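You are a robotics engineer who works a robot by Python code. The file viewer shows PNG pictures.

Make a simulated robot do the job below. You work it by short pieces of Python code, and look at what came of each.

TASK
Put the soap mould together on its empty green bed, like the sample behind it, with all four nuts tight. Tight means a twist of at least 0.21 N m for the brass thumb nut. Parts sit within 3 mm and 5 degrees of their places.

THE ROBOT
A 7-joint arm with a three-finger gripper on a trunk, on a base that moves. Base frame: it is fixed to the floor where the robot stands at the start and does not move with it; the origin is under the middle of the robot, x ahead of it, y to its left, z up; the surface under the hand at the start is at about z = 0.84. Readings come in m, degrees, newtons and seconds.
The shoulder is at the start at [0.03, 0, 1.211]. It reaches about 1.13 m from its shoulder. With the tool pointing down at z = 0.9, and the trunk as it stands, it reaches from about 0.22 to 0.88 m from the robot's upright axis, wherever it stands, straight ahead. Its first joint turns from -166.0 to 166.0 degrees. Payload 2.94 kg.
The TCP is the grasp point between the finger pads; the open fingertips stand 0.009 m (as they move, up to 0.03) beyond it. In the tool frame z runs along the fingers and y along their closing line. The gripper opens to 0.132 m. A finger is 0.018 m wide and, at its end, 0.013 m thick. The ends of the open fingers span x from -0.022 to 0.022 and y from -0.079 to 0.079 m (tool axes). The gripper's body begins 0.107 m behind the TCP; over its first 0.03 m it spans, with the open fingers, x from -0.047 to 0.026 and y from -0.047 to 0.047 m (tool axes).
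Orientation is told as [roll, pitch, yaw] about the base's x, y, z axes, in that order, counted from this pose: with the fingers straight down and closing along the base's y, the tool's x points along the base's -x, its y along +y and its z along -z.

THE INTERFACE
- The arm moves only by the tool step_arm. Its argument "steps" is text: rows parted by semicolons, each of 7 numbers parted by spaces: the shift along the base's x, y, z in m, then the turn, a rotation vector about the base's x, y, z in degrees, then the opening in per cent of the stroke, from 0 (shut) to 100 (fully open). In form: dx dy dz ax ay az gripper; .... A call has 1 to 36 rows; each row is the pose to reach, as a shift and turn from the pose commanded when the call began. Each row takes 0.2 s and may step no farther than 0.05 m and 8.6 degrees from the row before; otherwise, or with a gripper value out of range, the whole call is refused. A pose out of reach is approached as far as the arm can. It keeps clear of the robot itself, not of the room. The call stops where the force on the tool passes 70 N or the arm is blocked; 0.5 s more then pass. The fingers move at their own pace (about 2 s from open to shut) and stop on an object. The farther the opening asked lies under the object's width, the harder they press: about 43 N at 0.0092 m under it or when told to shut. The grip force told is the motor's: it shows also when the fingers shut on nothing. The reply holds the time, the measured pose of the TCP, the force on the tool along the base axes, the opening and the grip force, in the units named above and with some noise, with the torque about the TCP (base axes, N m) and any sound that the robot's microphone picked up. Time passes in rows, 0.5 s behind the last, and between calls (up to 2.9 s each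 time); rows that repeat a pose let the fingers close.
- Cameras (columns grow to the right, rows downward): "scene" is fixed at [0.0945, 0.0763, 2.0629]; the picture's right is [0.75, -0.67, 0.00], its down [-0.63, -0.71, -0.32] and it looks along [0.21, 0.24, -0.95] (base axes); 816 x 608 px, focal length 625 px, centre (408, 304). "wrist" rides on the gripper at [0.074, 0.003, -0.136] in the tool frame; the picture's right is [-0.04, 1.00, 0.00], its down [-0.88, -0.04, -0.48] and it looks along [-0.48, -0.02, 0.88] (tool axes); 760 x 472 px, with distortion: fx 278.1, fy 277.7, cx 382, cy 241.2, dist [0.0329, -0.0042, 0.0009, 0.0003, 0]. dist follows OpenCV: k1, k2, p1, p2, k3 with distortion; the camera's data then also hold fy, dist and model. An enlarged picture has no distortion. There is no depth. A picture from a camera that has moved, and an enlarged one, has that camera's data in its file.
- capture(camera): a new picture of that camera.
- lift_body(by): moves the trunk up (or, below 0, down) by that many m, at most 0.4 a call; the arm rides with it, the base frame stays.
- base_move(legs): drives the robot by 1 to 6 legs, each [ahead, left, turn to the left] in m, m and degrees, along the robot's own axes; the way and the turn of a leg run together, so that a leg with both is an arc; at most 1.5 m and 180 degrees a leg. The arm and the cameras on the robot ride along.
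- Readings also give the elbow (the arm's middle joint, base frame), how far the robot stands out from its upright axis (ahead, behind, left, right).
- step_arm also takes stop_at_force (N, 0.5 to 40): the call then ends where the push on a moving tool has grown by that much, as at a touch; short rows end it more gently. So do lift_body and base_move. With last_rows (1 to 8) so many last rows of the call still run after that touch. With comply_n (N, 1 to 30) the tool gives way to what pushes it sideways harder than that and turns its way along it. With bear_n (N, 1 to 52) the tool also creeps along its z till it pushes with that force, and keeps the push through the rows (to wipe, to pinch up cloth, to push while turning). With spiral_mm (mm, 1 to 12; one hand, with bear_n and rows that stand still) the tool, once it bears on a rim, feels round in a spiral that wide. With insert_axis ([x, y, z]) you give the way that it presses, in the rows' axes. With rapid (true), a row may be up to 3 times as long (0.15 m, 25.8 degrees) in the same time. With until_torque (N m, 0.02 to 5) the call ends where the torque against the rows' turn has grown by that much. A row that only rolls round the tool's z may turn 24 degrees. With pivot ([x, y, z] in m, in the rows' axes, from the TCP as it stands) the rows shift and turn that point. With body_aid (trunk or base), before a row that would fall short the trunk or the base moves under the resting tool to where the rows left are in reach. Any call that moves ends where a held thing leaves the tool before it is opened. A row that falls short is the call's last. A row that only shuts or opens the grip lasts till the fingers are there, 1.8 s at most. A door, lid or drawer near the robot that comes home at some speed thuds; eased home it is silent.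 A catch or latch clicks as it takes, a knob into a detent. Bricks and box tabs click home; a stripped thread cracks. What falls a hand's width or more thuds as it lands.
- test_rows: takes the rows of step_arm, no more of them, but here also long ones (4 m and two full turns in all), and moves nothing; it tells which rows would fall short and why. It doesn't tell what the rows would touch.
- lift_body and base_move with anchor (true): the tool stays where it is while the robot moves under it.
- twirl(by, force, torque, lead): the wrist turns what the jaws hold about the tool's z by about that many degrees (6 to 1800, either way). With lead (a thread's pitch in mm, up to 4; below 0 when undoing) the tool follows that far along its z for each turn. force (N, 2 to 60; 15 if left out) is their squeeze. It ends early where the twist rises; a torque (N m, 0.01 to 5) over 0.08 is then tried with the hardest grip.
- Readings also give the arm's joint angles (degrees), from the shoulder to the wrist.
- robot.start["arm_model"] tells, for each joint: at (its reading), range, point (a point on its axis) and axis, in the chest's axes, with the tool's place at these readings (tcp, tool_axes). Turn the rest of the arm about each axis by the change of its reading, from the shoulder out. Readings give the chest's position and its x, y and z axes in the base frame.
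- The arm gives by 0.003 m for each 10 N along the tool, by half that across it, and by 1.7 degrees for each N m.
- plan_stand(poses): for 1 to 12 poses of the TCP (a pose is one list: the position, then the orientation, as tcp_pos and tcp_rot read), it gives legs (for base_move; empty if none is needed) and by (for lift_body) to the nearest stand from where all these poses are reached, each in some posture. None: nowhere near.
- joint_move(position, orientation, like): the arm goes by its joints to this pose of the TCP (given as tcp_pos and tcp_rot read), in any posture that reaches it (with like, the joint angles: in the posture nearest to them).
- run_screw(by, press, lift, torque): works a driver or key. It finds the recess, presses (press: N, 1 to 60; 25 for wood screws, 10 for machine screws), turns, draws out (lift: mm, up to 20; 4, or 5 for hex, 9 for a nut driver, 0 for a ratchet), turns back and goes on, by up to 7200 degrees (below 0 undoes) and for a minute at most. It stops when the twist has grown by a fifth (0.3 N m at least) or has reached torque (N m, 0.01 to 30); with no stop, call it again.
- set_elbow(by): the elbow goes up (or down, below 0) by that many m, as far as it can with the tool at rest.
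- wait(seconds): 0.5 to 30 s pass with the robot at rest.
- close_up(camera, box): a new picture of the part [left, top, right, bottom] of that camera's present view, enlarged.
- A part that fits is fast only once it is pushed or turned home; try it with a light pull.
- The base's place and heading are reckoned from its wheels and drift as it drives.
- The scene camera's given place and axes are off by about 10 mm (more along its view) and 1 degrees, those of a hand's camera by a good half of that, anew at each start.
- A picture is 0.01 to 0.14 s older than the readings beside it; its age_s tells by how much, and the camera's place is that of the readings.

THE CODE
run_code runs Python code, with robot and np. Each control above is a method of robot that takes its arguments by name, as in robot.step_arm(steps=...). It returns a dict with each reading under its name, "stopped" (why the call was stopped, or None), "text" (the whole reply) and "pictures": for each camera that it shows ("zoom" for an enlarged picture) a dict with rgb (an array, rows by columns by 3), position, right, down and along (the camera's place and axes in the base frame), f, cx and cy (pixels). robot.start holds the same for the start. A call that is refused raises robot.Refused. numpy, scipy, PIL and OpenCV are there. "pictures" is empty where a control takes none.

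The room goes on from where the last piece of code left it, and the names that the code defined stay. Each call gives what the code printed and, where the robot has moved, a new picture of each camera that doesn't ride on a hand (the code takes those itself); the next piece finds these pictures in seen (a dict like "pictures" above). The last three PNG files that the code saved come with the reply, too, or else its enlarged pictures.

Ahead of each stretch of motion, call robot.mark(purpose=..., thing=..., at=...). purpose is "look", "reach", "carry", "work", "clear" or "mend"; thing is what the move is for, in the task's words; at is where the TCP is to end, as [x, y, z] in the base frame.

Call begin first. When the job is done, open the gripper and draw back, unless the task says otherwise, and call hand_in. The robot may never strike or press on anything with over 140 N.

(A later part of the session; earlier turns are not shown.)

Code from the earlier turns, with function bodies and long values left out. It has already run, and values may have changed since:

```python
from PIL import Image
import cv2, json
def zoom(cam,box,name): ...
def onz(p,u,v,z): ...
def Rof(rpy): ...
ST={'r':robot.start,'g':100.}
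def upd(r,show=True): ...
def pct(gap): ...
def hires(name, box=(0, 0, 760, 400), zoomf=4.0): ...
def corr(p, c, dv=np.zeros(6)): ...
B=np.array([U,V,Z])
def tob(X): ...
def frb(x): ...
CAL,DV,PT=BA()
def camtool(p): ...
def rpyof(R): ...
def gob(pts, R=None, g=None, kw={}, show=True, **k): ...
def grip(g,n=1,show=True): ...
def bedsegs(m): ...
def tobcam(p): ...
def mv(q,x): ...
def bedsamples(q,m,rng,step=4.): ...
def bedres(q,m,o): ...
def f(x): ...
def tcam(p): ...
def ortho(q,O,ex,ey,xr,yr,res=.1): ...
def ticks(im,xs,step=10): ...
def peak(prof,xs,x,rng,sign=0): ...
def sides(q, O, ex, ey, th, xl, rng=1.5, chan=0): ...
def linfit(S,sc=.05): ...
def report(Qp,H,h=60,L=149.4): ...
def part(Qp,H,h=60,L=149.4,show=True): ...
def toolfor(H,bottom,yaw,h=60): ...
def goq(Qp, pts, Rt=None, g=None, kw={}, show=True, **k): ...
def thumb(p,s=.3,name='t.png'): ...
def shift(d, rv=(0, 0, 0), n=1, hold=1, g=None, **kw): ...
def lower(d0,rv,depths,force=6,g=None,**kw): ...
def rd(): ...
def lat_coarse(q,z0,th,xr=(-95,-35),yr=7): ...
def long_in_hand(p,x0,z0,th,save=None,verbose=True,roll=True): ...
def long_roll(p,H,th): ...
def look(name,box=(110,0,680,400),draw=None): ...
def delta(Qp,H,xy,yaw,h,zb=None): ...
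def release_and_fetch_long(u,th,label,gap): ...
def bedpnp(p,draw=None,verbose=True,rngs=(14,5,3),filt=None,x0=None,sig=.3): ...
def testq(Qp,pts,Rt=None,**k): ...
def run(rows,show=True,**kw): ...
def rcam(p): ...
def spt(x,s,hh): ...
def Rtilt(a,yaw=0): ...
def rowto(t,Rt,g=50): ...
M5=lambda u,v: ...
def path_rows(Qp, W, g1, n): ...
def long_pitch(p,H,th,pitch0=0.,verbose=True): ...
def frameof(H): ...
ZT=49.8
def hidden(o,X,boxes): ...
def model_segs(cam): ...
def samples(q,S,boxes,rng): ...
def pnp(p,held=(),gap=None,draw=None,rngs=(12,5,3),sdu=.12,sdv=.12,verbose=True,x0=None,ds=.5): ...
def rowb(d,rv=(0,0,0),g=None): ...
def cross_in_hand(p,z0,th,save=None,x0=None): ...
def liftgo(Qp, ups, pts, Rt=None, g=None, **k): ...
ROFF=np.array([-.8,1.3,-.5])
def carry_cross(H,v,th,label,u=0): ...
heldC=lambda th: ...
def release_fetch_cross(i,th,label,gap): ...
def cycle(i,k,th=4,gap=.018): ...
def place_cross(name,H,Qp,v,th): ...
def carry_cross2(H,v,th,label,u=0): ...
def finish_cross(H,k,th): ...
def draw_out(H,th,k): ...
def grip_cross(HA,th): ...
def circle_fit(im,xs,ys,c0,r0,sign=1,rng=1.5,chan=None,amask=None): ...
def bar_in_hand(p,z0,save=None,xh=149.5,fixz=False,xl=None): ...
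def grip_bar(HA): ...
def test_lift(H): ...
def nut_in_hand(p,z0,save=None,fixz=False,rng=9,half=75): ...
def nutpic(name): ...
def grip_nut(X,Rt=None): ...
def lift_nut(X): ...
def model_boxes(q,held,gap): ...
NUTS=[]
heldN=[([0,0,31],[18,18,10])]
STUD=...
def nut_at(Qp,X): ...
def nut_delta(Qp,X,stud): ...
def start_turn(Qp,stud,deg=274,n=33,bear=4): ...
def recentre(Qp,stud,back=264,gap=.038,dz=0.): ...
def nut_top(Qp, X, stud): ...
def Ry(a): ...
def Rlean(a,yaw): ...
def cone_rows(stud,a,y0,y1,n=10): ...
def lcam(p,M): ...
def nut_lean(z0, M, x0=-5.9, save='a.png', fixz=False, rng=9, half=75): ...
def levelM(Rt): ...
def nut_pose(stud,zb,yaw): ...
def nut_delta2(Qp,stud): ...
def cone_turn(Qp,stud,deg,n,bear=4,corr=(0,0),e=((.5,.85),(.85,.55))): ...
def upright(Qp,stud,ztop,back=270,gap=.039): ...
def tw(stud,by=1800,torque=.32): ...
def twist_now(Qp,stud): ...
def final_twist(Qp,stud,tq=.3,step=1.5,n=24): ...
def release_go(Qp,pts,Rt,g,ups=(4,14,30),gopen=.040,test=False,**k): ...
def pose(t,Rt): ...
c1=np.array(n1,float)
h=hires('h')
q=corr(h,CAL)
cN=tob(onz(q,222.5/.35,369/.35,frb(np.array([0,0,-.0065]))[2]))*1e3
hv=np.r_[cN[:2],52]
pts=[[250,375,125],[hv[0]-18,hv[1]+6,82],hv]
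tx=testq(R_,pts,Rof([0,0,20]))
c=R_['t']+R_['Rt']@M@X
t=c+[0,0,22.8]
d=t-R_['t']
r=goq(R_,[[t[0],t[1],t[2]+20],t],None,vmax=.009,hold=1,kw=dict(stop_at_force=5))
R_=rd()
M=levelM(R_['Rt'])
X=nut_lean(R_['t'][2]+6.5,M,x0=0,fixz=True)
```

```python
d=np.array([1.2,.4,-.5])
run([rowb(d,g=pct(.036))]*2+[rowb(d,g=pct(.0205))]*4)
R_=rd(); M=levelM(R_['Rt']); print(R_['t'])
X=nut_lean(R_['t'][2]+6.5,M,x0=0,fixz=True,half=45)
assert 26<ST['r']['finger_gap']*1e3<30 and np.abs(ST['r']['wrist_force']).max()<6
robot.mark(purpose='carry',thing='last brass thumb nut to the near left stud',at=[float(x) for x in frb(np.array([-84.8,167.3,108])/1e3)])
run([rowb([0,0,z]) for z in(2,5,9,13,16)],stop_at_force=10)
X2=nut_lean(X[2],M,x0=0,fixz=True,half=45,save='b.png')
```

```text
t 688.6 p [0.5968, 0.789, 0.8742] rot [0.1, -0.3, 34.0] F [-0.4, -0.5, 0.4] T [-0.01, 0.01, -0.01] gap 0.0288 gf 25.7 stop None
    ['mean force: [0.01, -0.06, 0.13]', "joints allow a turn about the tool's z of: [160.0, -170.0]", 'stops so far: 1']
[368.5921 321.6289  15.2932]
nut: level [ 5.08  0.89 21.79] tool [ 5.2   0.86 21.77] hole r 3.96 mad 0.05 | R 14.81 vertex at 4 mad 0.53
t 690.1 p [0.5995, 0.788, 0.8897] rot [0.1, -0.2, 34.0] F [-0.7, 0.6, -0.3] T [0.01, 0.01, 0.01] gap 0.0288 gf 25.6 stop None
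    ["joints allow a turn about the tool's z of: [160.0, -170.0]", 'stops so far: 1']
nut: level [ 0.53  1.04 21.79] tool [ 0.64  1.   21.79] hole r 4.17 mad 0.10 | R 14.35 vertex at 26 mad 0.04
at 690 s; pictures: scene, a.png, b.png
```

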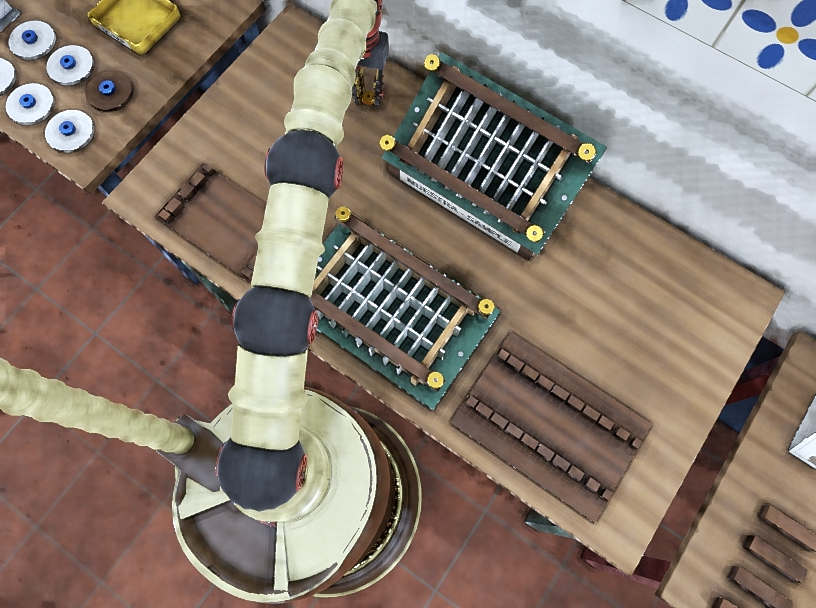

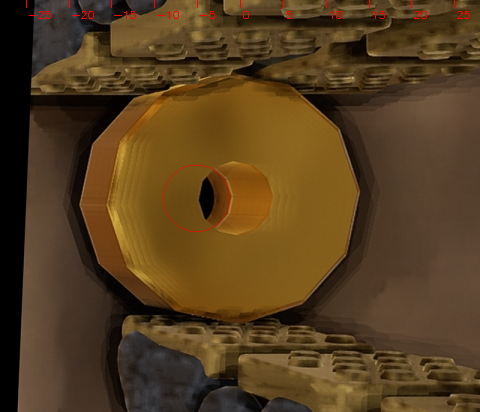

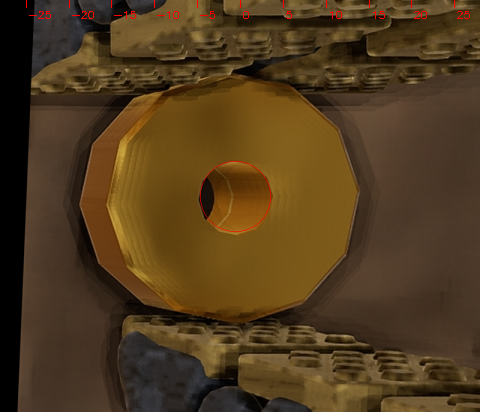

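```python
MN=M.copy(); XN=np.array([.25,.98,22.4]); heldL=heldN
t,Rt=nut_pose(STUD['NL'],78.5,188); R_=rd(); R_['t']=R_['t']-ROFF
pts=[[345,320,88],[160,290,140],[-50,188,138],t+[0,0,9],t]
tx=testq(R_,pts,Rt,rot_span=(.06,.97),wmax=8); print(tx); assert tx.startswith('every')
r=goq(R_,pts,Rt,vmax=.04,hold=1,rot_span=(.06,.97),wmax=8)
h=hires('h'); thumb(h,.35,'t.png')
X2=nut_lean(21.79,MN,x0=0,fixz=True,half=45,save='b.png')
Qp=pnp(h,held=heldL,sdu=.3,sdv=.3,rngs=(24,12,5,3),draw='p.png',ds=.35)
d,rv,b=nut_delta2(Qp,np.array(STUD['NL']))
```

```text
every row is in reach
t 696.5 p [0.1911, 0.5302, 0.9737] rot [0.1, -0.3, -158.2] F [0.6, -0.6, -0.1] T [0.01, 0.02, 0.02] gap 0.0288 gf 26.0 stop None
    ["joints allow a turn about the tool's z of: [320.0, -20.0]", 'stops so far: 1']
nut: level [ 0.57  0.92 21.79] tool [ 0.68  0.88 21.79] hole r 4.24 mad 0.04 | R 14.25 vertex at 26 mad 0.02
pnp n {'g': (32, 0.06), 'r': (49, 0.06), 'l': (26, 0.15)} corr [ 0.32 -1.64  0.63  0.06  0.02  0.17] sd [0.37 0.17 0.2  0.04 0.09 0.01] strips [-0.   -0.    0.    0.11 -0.    0.   -0.01  0.2 ] 
   tool [-86.26 167.62 115.23] [   0.08   -0.32 -172.27]
   nut bottom [-85.9  166.69  76.83] off [-1.1  -0.61] rv [-0.02 -0.02  0.  ]
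at 697 s; pictures: scene, t.png, b.png, p.png
```

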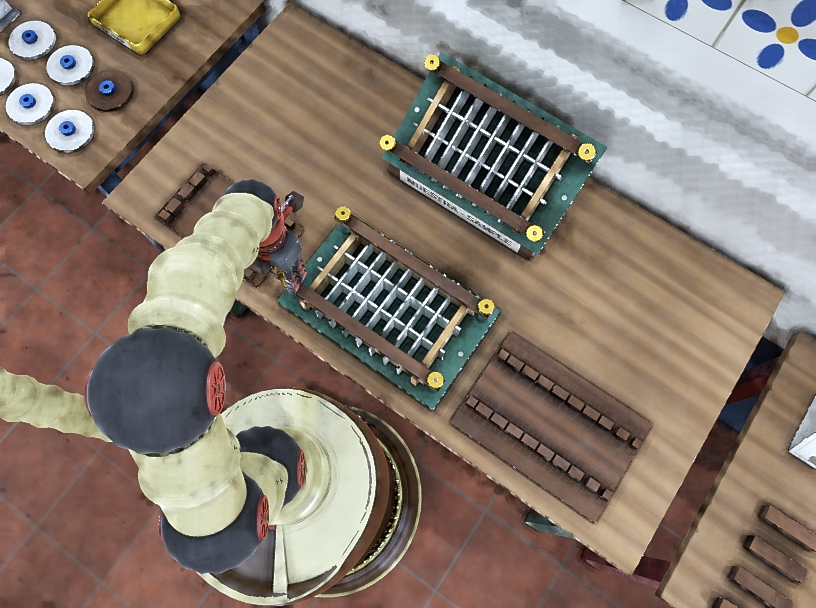

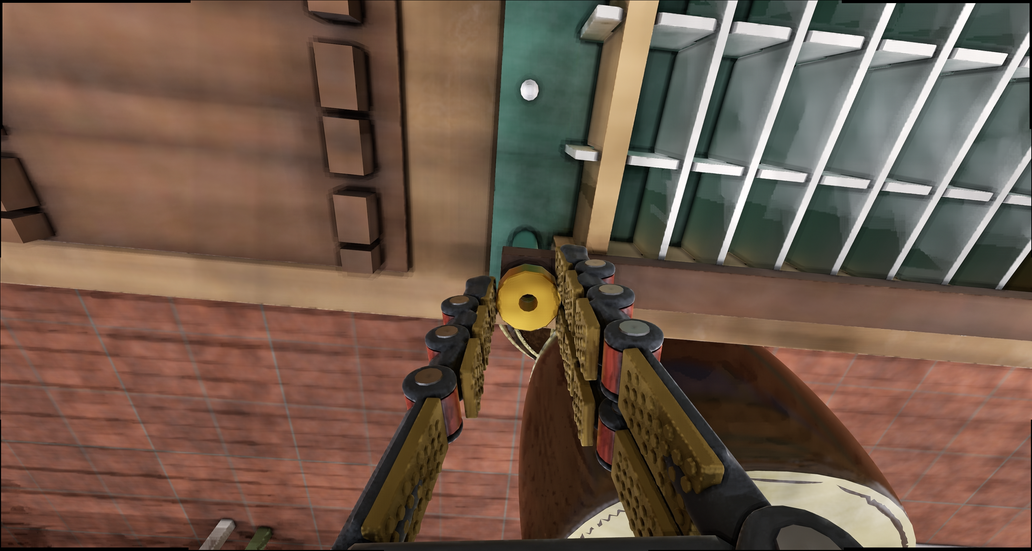

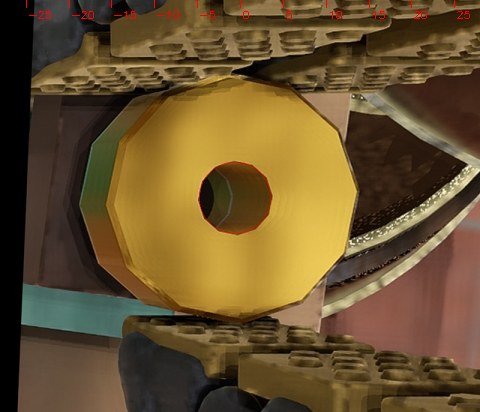

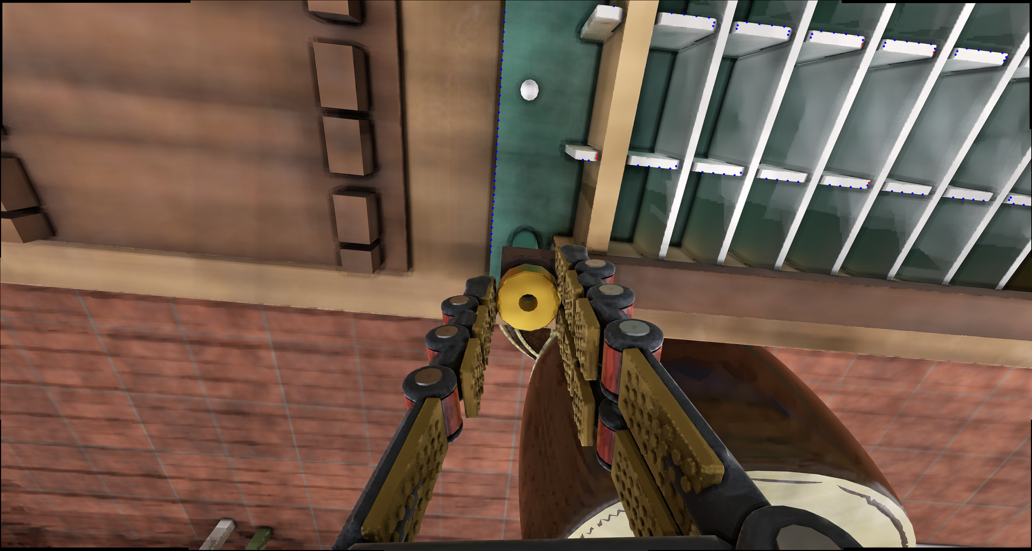

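```python
r=lower([.75,.4],[0,0,0],[2,4,5.5,6.5,7.5,8.5,9.5,10.5],force=4)
h=hires('h'); thumb(h,.2,'t.png')
X2=nut_lean(21.79,MN,x0=0,fixz=True,half=45,save='b.png')
Qp=pnp(h,held=heldL,sdu=.3,sdv=.3)
d,rv,b=nut_delta2(Qp,np.array(STUD['NL'])); print('F bed',B@np.array(ST['r']['wrist_force']))
```

```text
t 698.6 p [0.1929, 0.5317, 0.9655] rot [0.2, -0.2, -157.8] F [2.4, 0.9, -2.0] T [0.04, -0.12, -0.01] gap 0.0288 gf 26.0 stop stopped in row 8: the force on the tool changed by as much as was asked; the commanded pose now lies on the row's line, as far along as the tool got
    ["joints allow a turn about the tool's z of: [320.0, -20.0]", 'stops so far: 1', "stopped in row 8: the force on the tool changed by as much as was asked; the commanded pose now lies on the row's line, as far along as the tool got"]
   moved [ 2.11  1.02 -8.2 ]
nut: level [ 0.82  0.97 21.79] tool [ 0.93  0.93 21.79] hole r 4.23 mad 0.04 | R 14.17 vertex at 26 mad 0.02
pnp n {'g': (31, 0.07), 'r': (48, 0.06), 'l': (44, 0.11)} corr [ 0.27 -2.01  0.32  0.1  -0.02  0.07] sd [0.34 0.15 0.18 0.03 0.08 0.01] strips [-0.   -0.    0.    0.08  0.   -0.   -0.01  0.18] 
   tool [-85.05 168.16 107.96] [   0.11   -0.19 -171.83]
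   nut bottom [-84.59 167.23  69.56] off [ 0.21 -0.07] rv [-0.01  0.11  0.  ]
F bed [ 2.5468  0.2891 -2.    ]
at 699 s; pictures: scene, t.png, b.png
```

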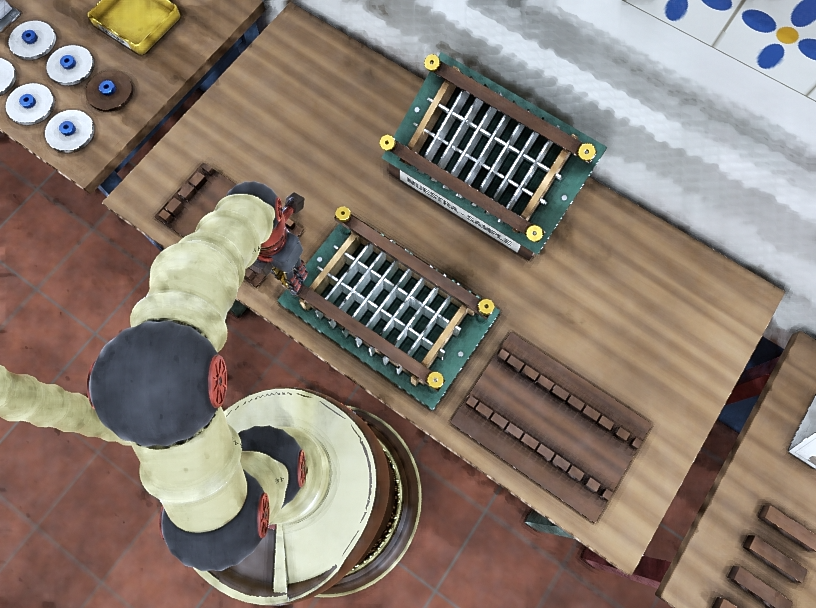

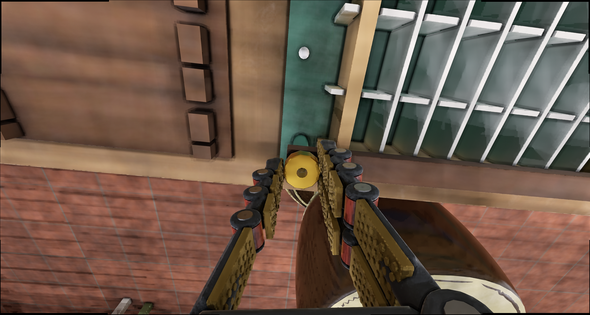

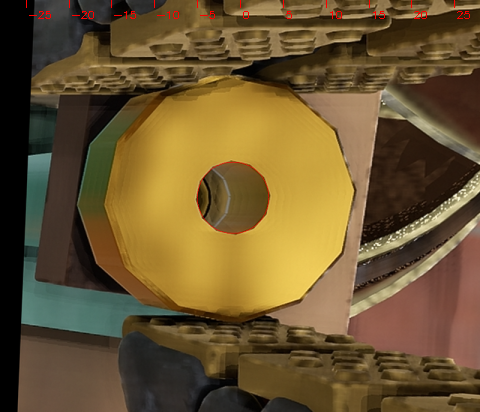

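```python
robot.mark(purpose='work',thing='brass thumb nut on the near left stud',at=[float(x) for x in frb(np.array([-84.8,167.3,101])/1e3)])
r=cone_turn(Qp,np.array(STUD['NL']),290,36)
h=hires('h'); thumb(h,.35,'t.png')
X2=nut_lean(21.79,MN,x0=0,fixz=True,half=45,save='b.png')
Qp=pnp(h,held=heldL,sdu=.3,sdv=.3)
d,rv,b=nut_delta2(Qp,np.array(STUD['NL'])); print('F bed',B@np.array(ST['r']['wrist_force']))
```

```text
t 706.3 p [0.1913, 0.532, 0.964] rot [0.1, -0.7, -87.8] F [2.1, -0.2, 0.9] T [0.0, 0.02, 0.01] gap 0.0279 gf 25.7 stop None
    ["joints allow a turn about the tool's z of: [30.0, -310.0]", 'stops so far: 1']
nut: level [ 0.78  0.95 21.79] tool [ 0.9   0.91 21.79] hole r 4.24 mad 0.04 | R 14.28 vertex at 24 mad 0.02
pnp n {'g': (126, 0.05), 'r': (11, 0.04), 'l': (11, 0.52)} corr [ 0.33 -1.69  0.89  0.01  0.06  0.12] sd [0.27 0.18 0.16 0.05 0.05 0.01] strips [-0.    0.   -0.04  0.33 -0.   -0.    0.02  0.47] 
   tool [-85.4  167.12 106.33] [  -0.08   -0.57 -101.92]
   nut bottom [-84.55 167.01  67.93] off [ 0.25 -0.29] rv [ 0.23 -0.24  0.  ]
F bed [ 1.9883 -0.7049  0.9   ]
at 706 s; pictures: scene, t.png, b.png
```

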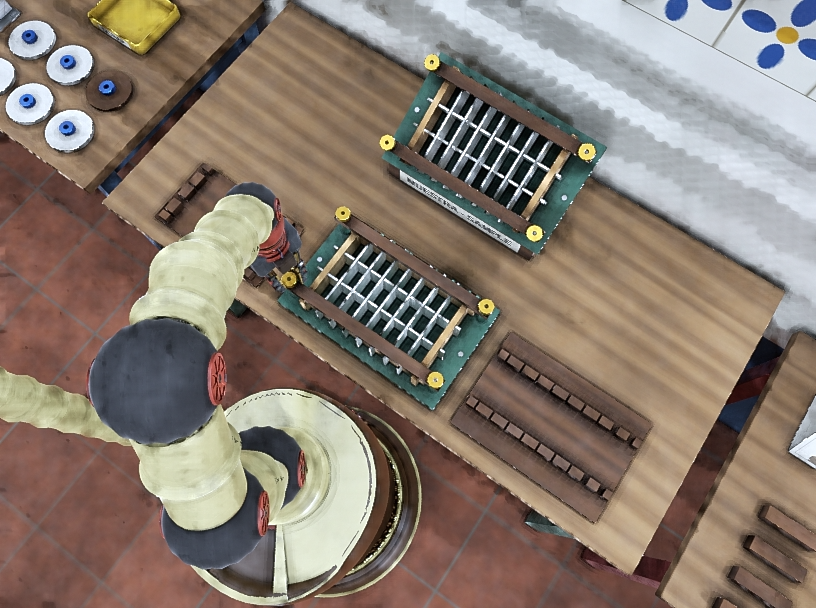

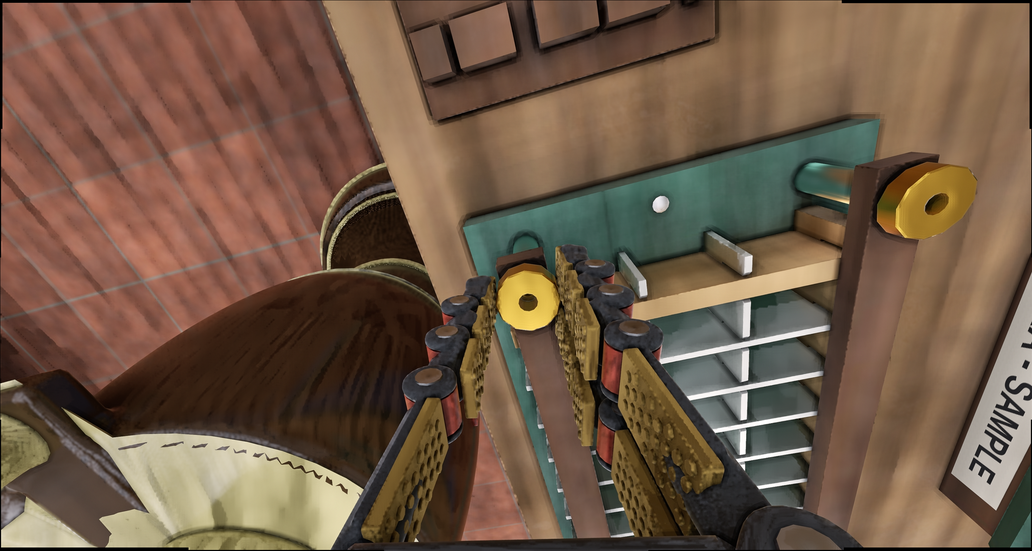

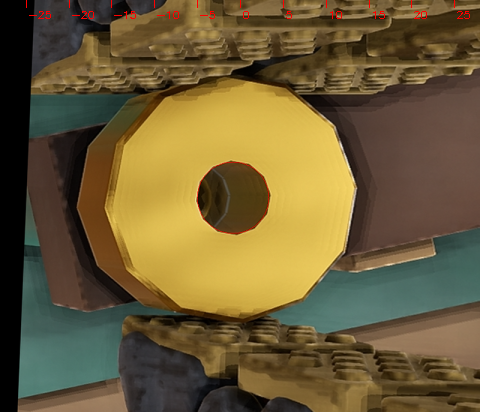

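```python
r=run(recentre(Qp,STUD['NL'],back=272))
h=hires('h'); thumb(h,.35,'t.png')
X=nut_in_hand(nutpic('n'),22.,'a.png',half=75,fixz=True)
Qp=pnp(h,held=heldN,sdu=.3,sdv=.3)
nut_top(Qp,X,STUD['NL']); print(Qp['Rt'].T@(np.r_[STUD['NL'],80]-Qp['t']))
```

```text
F bed [ 2.  -0.7  0.9] shift [0.72 0.06 0.  ]
t 710.7 p [0.1927, 0.5315, 0.9644] rot [0.3, -0.5, -175.8] F [-0.5, -0.4, -0.1] T [0.01, -0.03, -0.01] gap 0.0383 gf 0.0 stop None
    ["joints allow a turn about the tool's z of: [300.0, -30.0]", 'stops so far: 1']
nut: in tool [ 1.33  0.19 22.  ] hole r 4.27 mad 0.03 | R 14.29 vertex at 27 mad 0.03
pnp n {'g': (31, 0.04), 'r': (24, 0.07), 'l': (15, 0.22)} corr [ 0.62 -1.57  1.01  0.01 -0.05  0.06] sd [0.4  0.33 0.29 0.07 0.08 0.01] strips [ 0.   -0.   -0.   -0.    0.    0.   -0.02  0.37] 
   tool [-86.03 167.96 105.02] [  0.3   -0.32 170.15]
   nut top z 83.28 (side miss 0.13), by size 83.01
[ 1.4665  0.3079 25.0136]
at 711 s; pictures: scene, t.png, a.png
```

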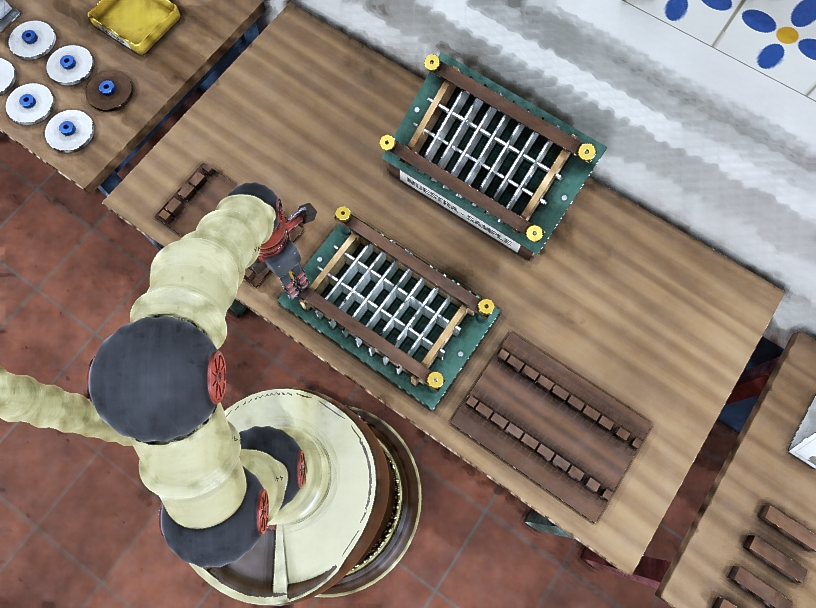

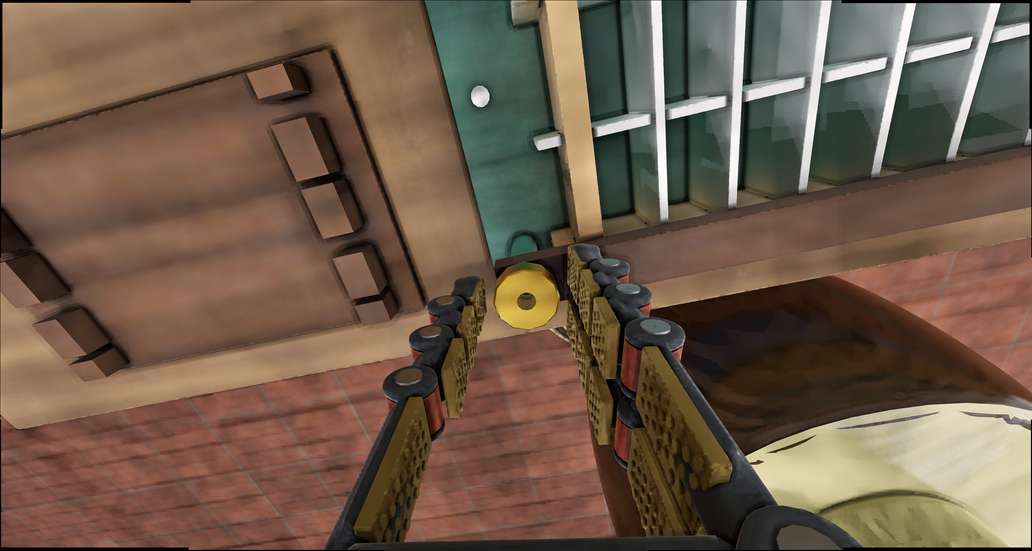

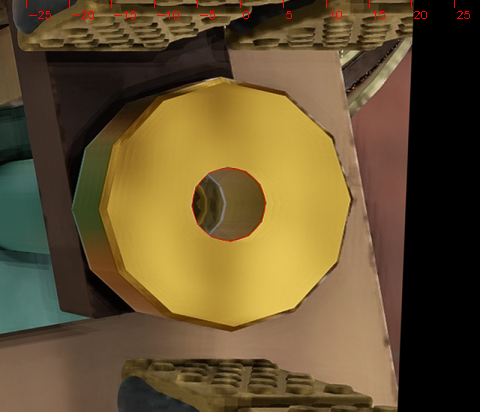

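```python
r,Qp=tw(STUD['NL'],torque=.33); print(Qp['Rt'].T@(np.r_[STUD['NL'],78]-Qp['t']))
```

```text
t 772.9 p [0.1917, 0.5303, 0.9594] rot [-0.3, -0.1, -97.1] F [0.4, 0.5, 0.2] T [0.0, -0.03, 0.01] gap 0.0427 gf 0.1 stop None
    ['mean force: [0.09, 1.36, -0.63]', 'stops so far: 1', 'fingers rolled: 1180.0', 'strokes: 7']
nut: in tool [ 1.36  0.66 22.  ] hole r 4.27 mad 0.03 | R 14.43 vertex at 11 mad 0.05
pnp n {'g': (124, 0.05), 'r': (14, 0.02), 'l': (11, 0.34)} corr [ 0.75 -1.4   1.15 -0.03  0.12  0.13] sd [0.28 0.13 0.13 0.03 0.05 0.01] strips [-0.    0.   -0.04  0.27  0.    0.    0.    0.  ] 
   tool [-85.55 166.04 101.25] [  -0.41   -0.06 -111.15]
   nut top z 79.48 (side miss 0.26), by size 79.24
[ 1.4708  0.4126 23.2432]
at 773 s; pictures: scene, t.png, a.png
```

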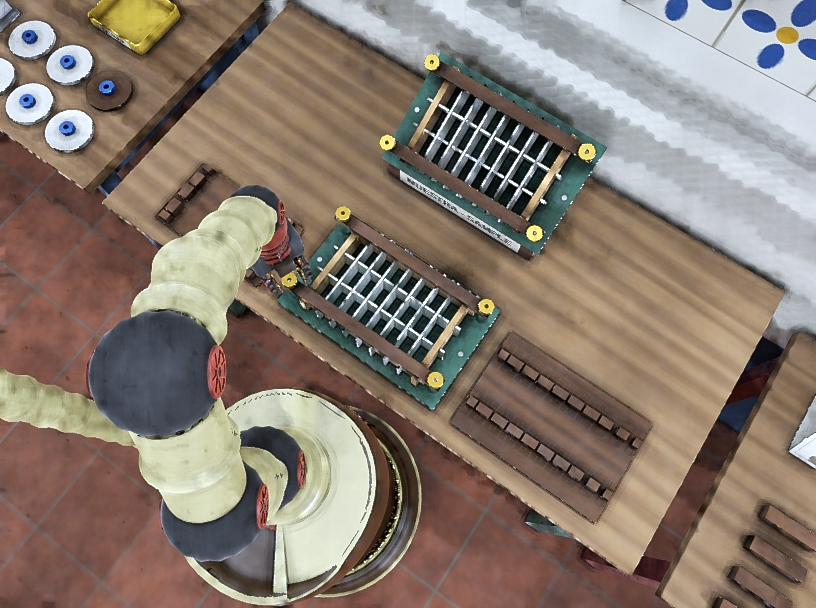

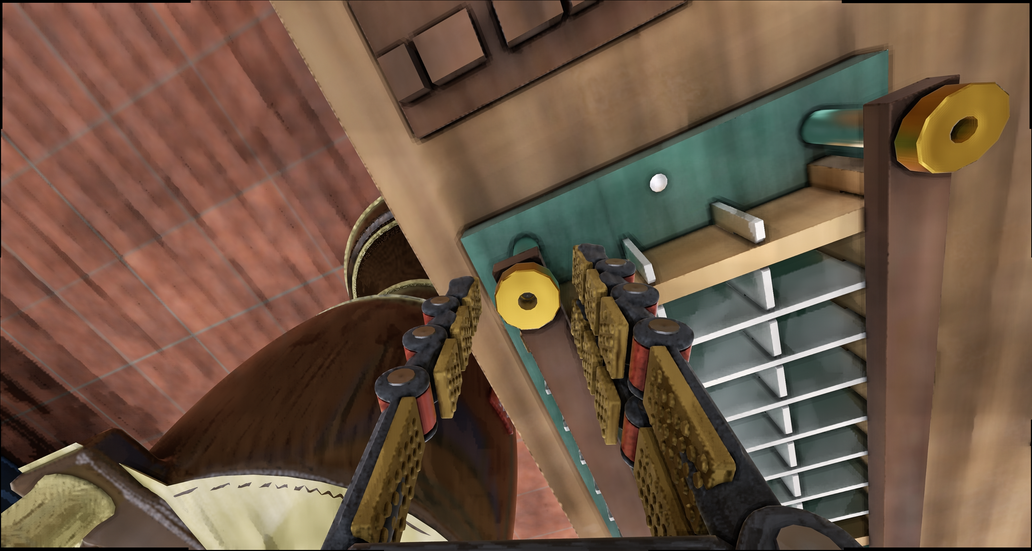

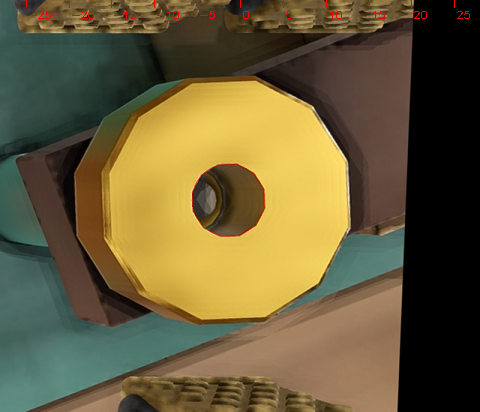

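```python
r,Qp=tw(STUD['NL'],by=900,torque=.33); print(Qp['Rt'].T@(np.r_[STUD['NL'],78]-Qp['t']))
```

```text
t 792.2 p [0.1919, 0.5298, 0.9598] rot [0.3, -0.2, 74.0] F [0.3, 0.0, -0.7] T [-0.01, 0.0, 0.04] gap 0.0427 gf 0.0 stop the twist at the wrist rose to the torque asked for
    ['mean force: [0.32, 0.09, -0.42]', 'stops so far: 1', 'fingers rolled: 2.0', 'strokes: 2', 'stopped: the twist at the wrist rose to the torque asked for']
nut: in tool [-0.24 -0.02 22.  ] hole r 4.27 mad 0.03 | R 14.27 vertex at 8 mad 0.03
pnp n {'g': (43, 0.07), 'r': (40, 0.06), 'l': (20, 0.2)} corr [ 1.79 -1.28  0.19  0.05 -0.07  0.1 ] sd [0.26 0.17 0.23 0.03 0.06 0.02] strips [ 0.   -0.   -0.03  0.25  0.   -0.   -0.05  0.28] 
   tool [-84.63 166.95 101.66] [ 0.32 -0.23 59.98]
   nut top z 79.88 (side miss 0.22), by size 79.66
[-0.1274  0.1923 23.665 ]
at 792 s; pictures: scene, t.png, a.png
```

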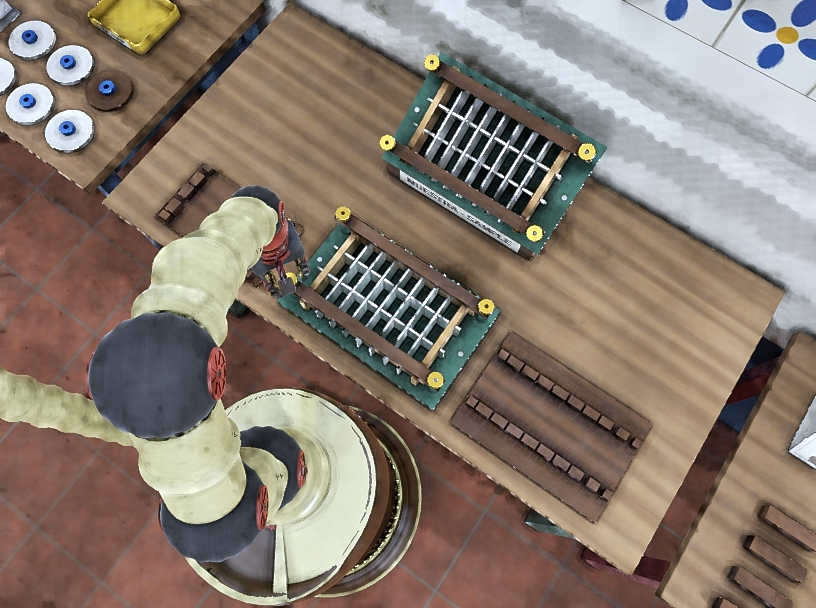

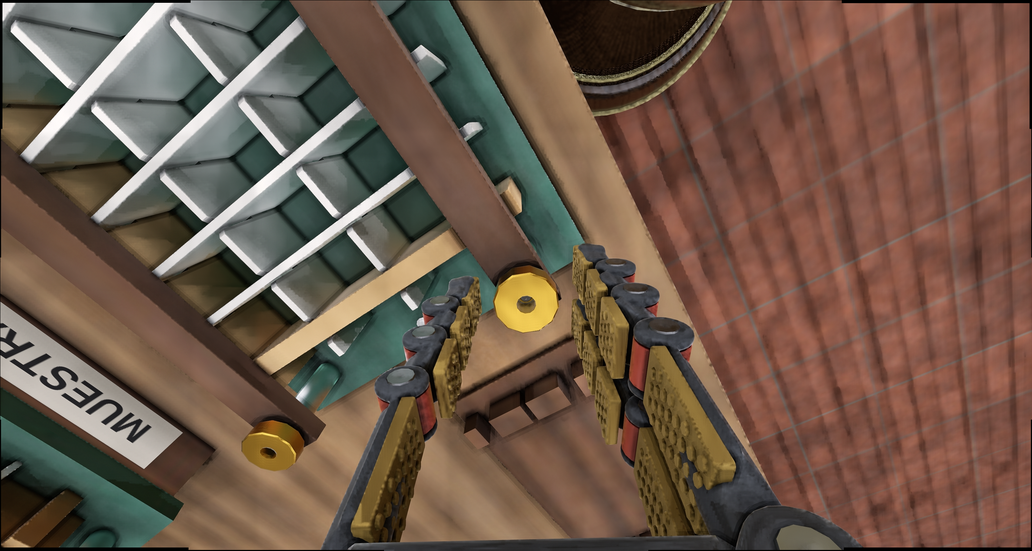

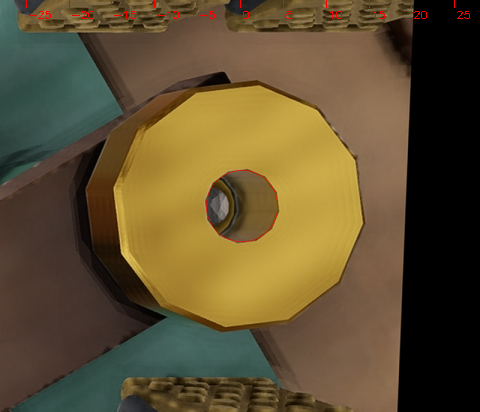

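```python
NUTS.append(tuple(STUD['NL']))
end=np.array([-75,160,270.])
robot.mark(purpose='clear',thing='finished soap mould',at=[float(x) for x in frb(end/1e3)])
r=liftgo(Qp,(4,14,30),[end],Rof([0,0,15]),g=100,vmax=.025,hold=3)
h=hires('hF'); thumb(h,.45,'t.png')
z=zoom('scene',(262,190,522,420),'s.png')
z2=zoom('scene',(365,40,625,270),'s2.png')
```

```text
t 795.3 p [0.2025, 0.5252, 1.1281] rot [-0.3, -0.2, 29.2] F [0.6, -1.0, 0.3] T [-0.02, 0.01, -0.01] gap 0.1313 gf 0.1 stop None
    ['mean force: [-0.01, 0.37, 0.08]', "joints allow a turn about the tool's z of: [150.0, -190.0]", 'stops so far: 1']
at 795 s; pictures: scene, t.png, s.png, s2.png
```

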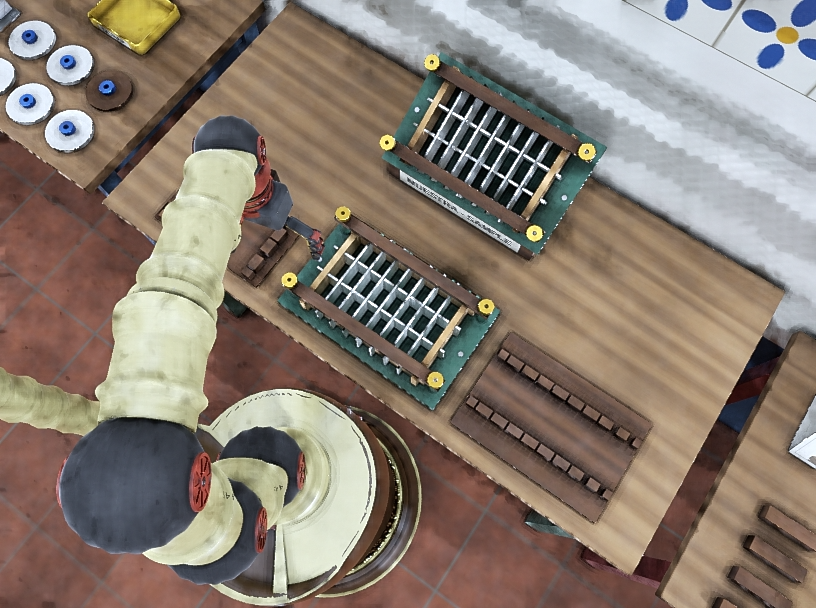

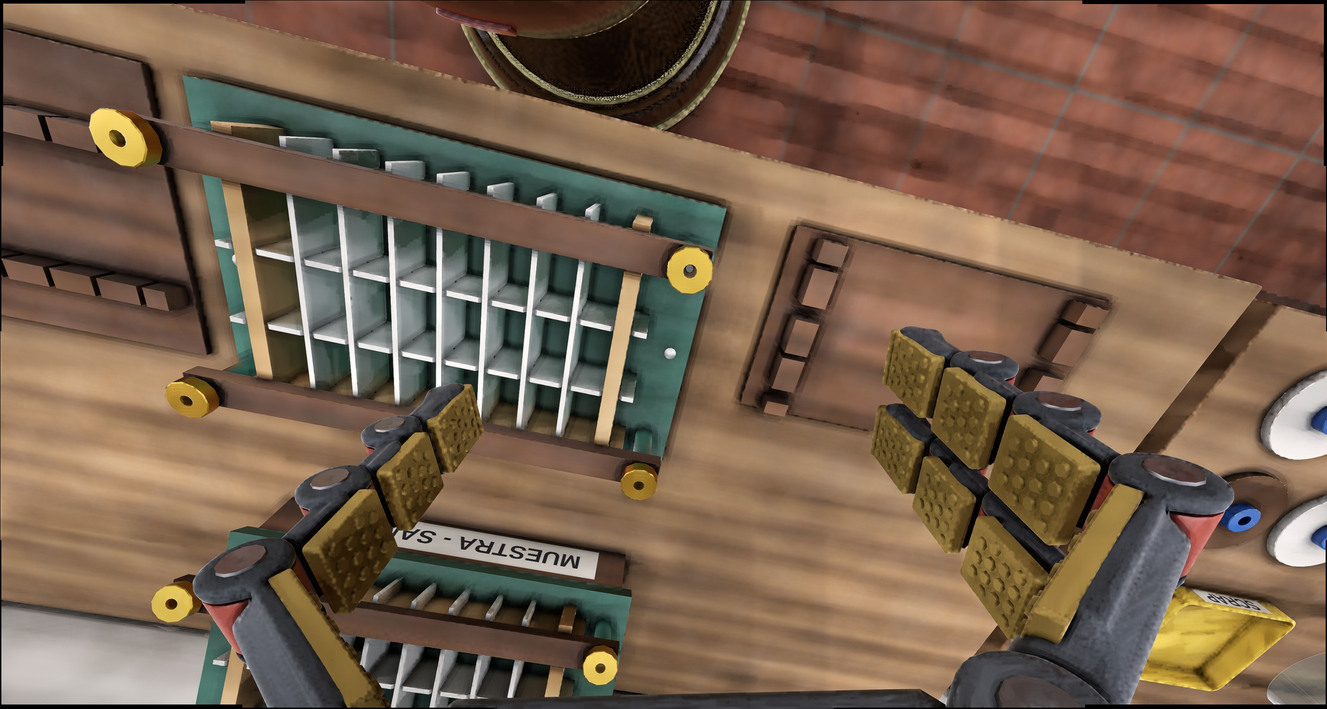

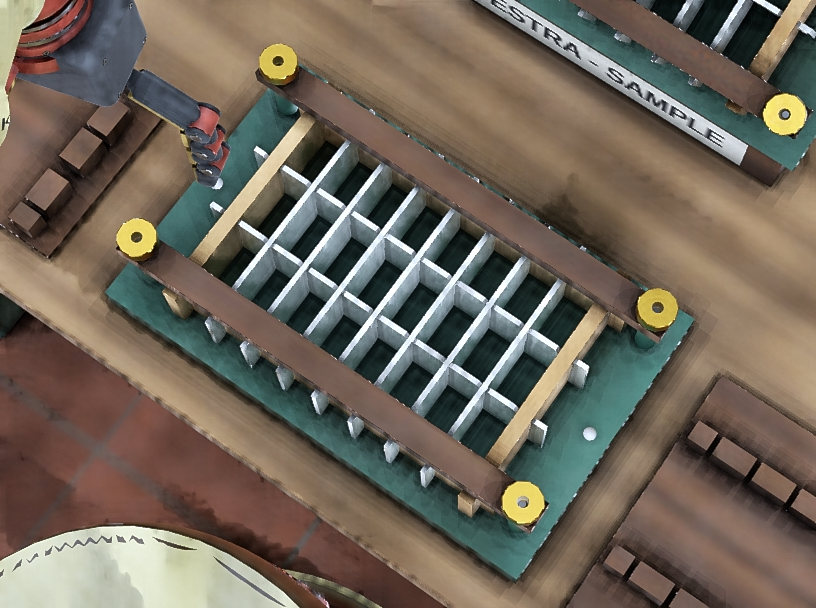

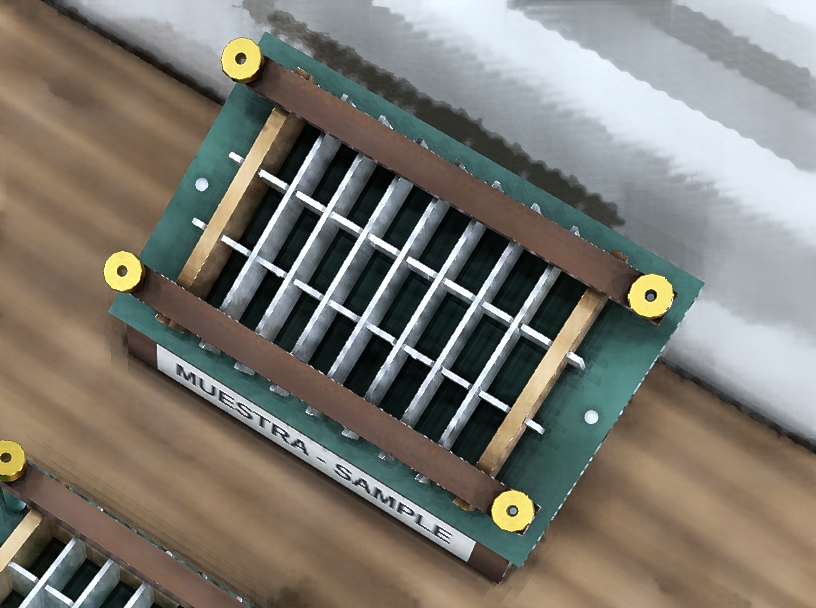

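```python
Qf=pnp(h,sdu=.3,sdv=.3,rngs=(24,12,5,3))
ims=[]
for s in('NR','FR','FL','NL'):
    im,xs,ys=ortho(Qf,[STUD[s][0],STUD[s][1],79.5],[0,1,0],[1,0,0],(-25,25),(-25,25),.16)
    im=im.copy(); c_=(int(25/.16),int(25/.16)); cv2.circle(im,c_,int(4.27/.16),(255,0,0),1); cv2.circle(im,c_,int(14.3/.16),(255,0,0),1); ims.append(im)
Image.fromarray(np.hstack(ims)).save('a.png')
im,xs,ys=ortho(Qf,[0,0,ZT],[0,1,0],[1,0,0],(-200,200),(-125,125),.35); Image.fromarray(im).save('b.png')
s0=robot.start['pictures']['scene']['rgb']; s1=robot.capture(camera='scene')['pictures']['scene']['rgb']
Image.fromarray(np.hstack([s0,s1])).save('c.png')
```

```text
pnp n {'g': (177, 0.07), 'r': (65, 0.04), 'l': (72, 0.17)} corr [ 2.32 -2.36  0.47 -0.02 -0.05  0.03] sd [0.16 0.22 0.14 0.03 0.02 0.01] strips [-0.   -0.    0.04  0.12  0.    0.   -0.02  0.24] 
   tool [-75.72 159.26 268.6 ] [-0.25 -0.24 15.02]
at 795 s; pictures: a.png, b.png, c.png
```

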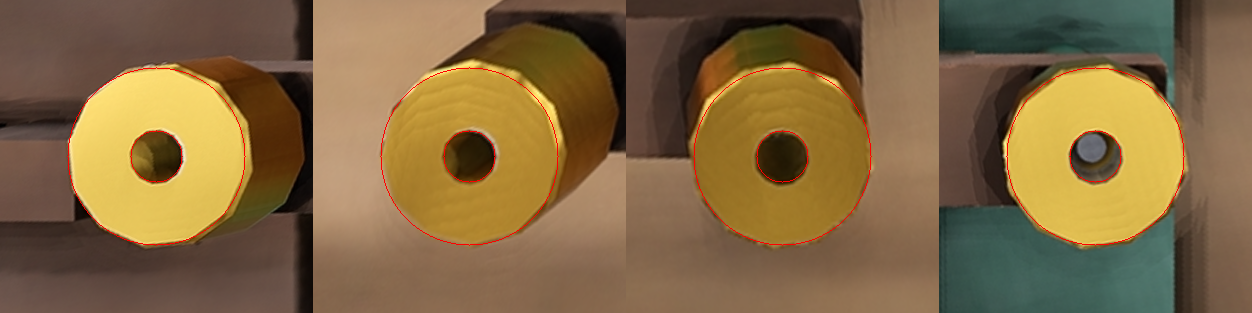

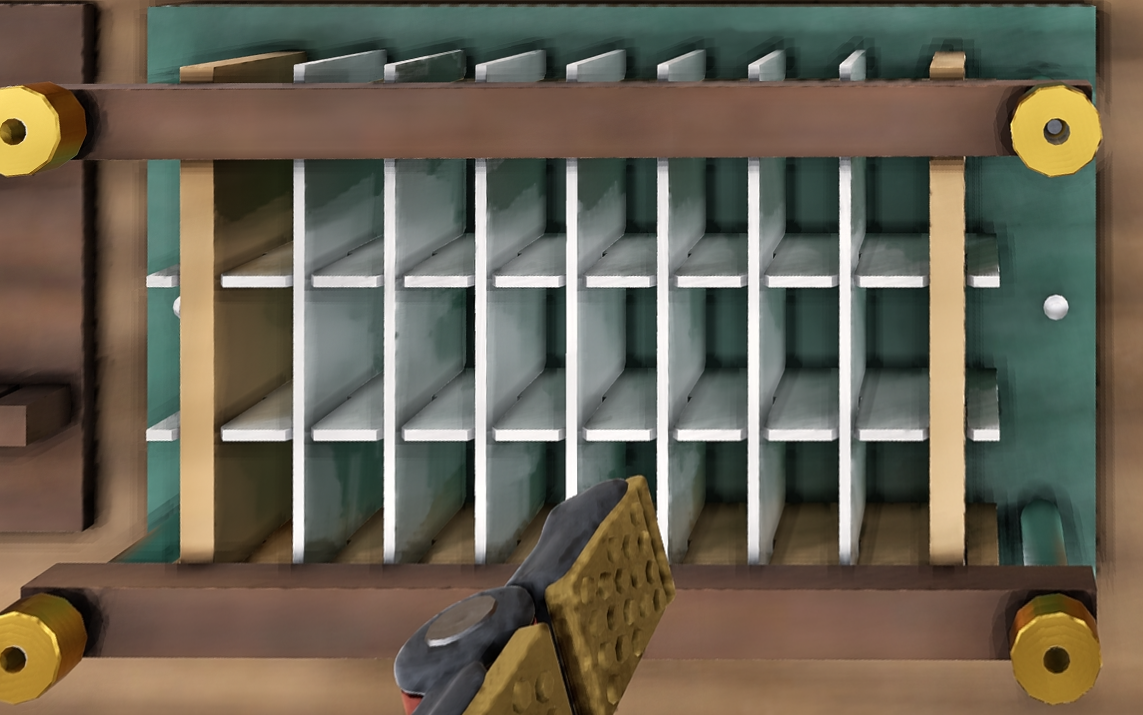

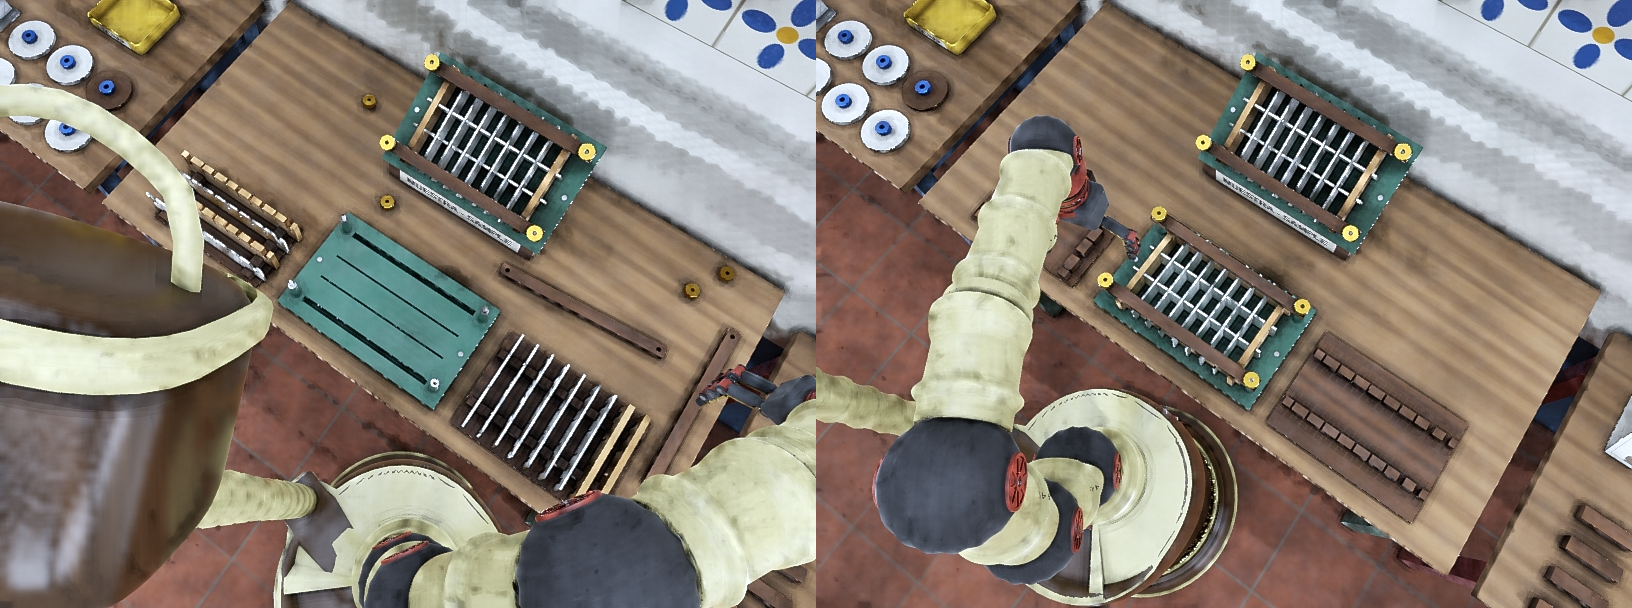

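Request:
hand_in()

```text
Handed in.
```

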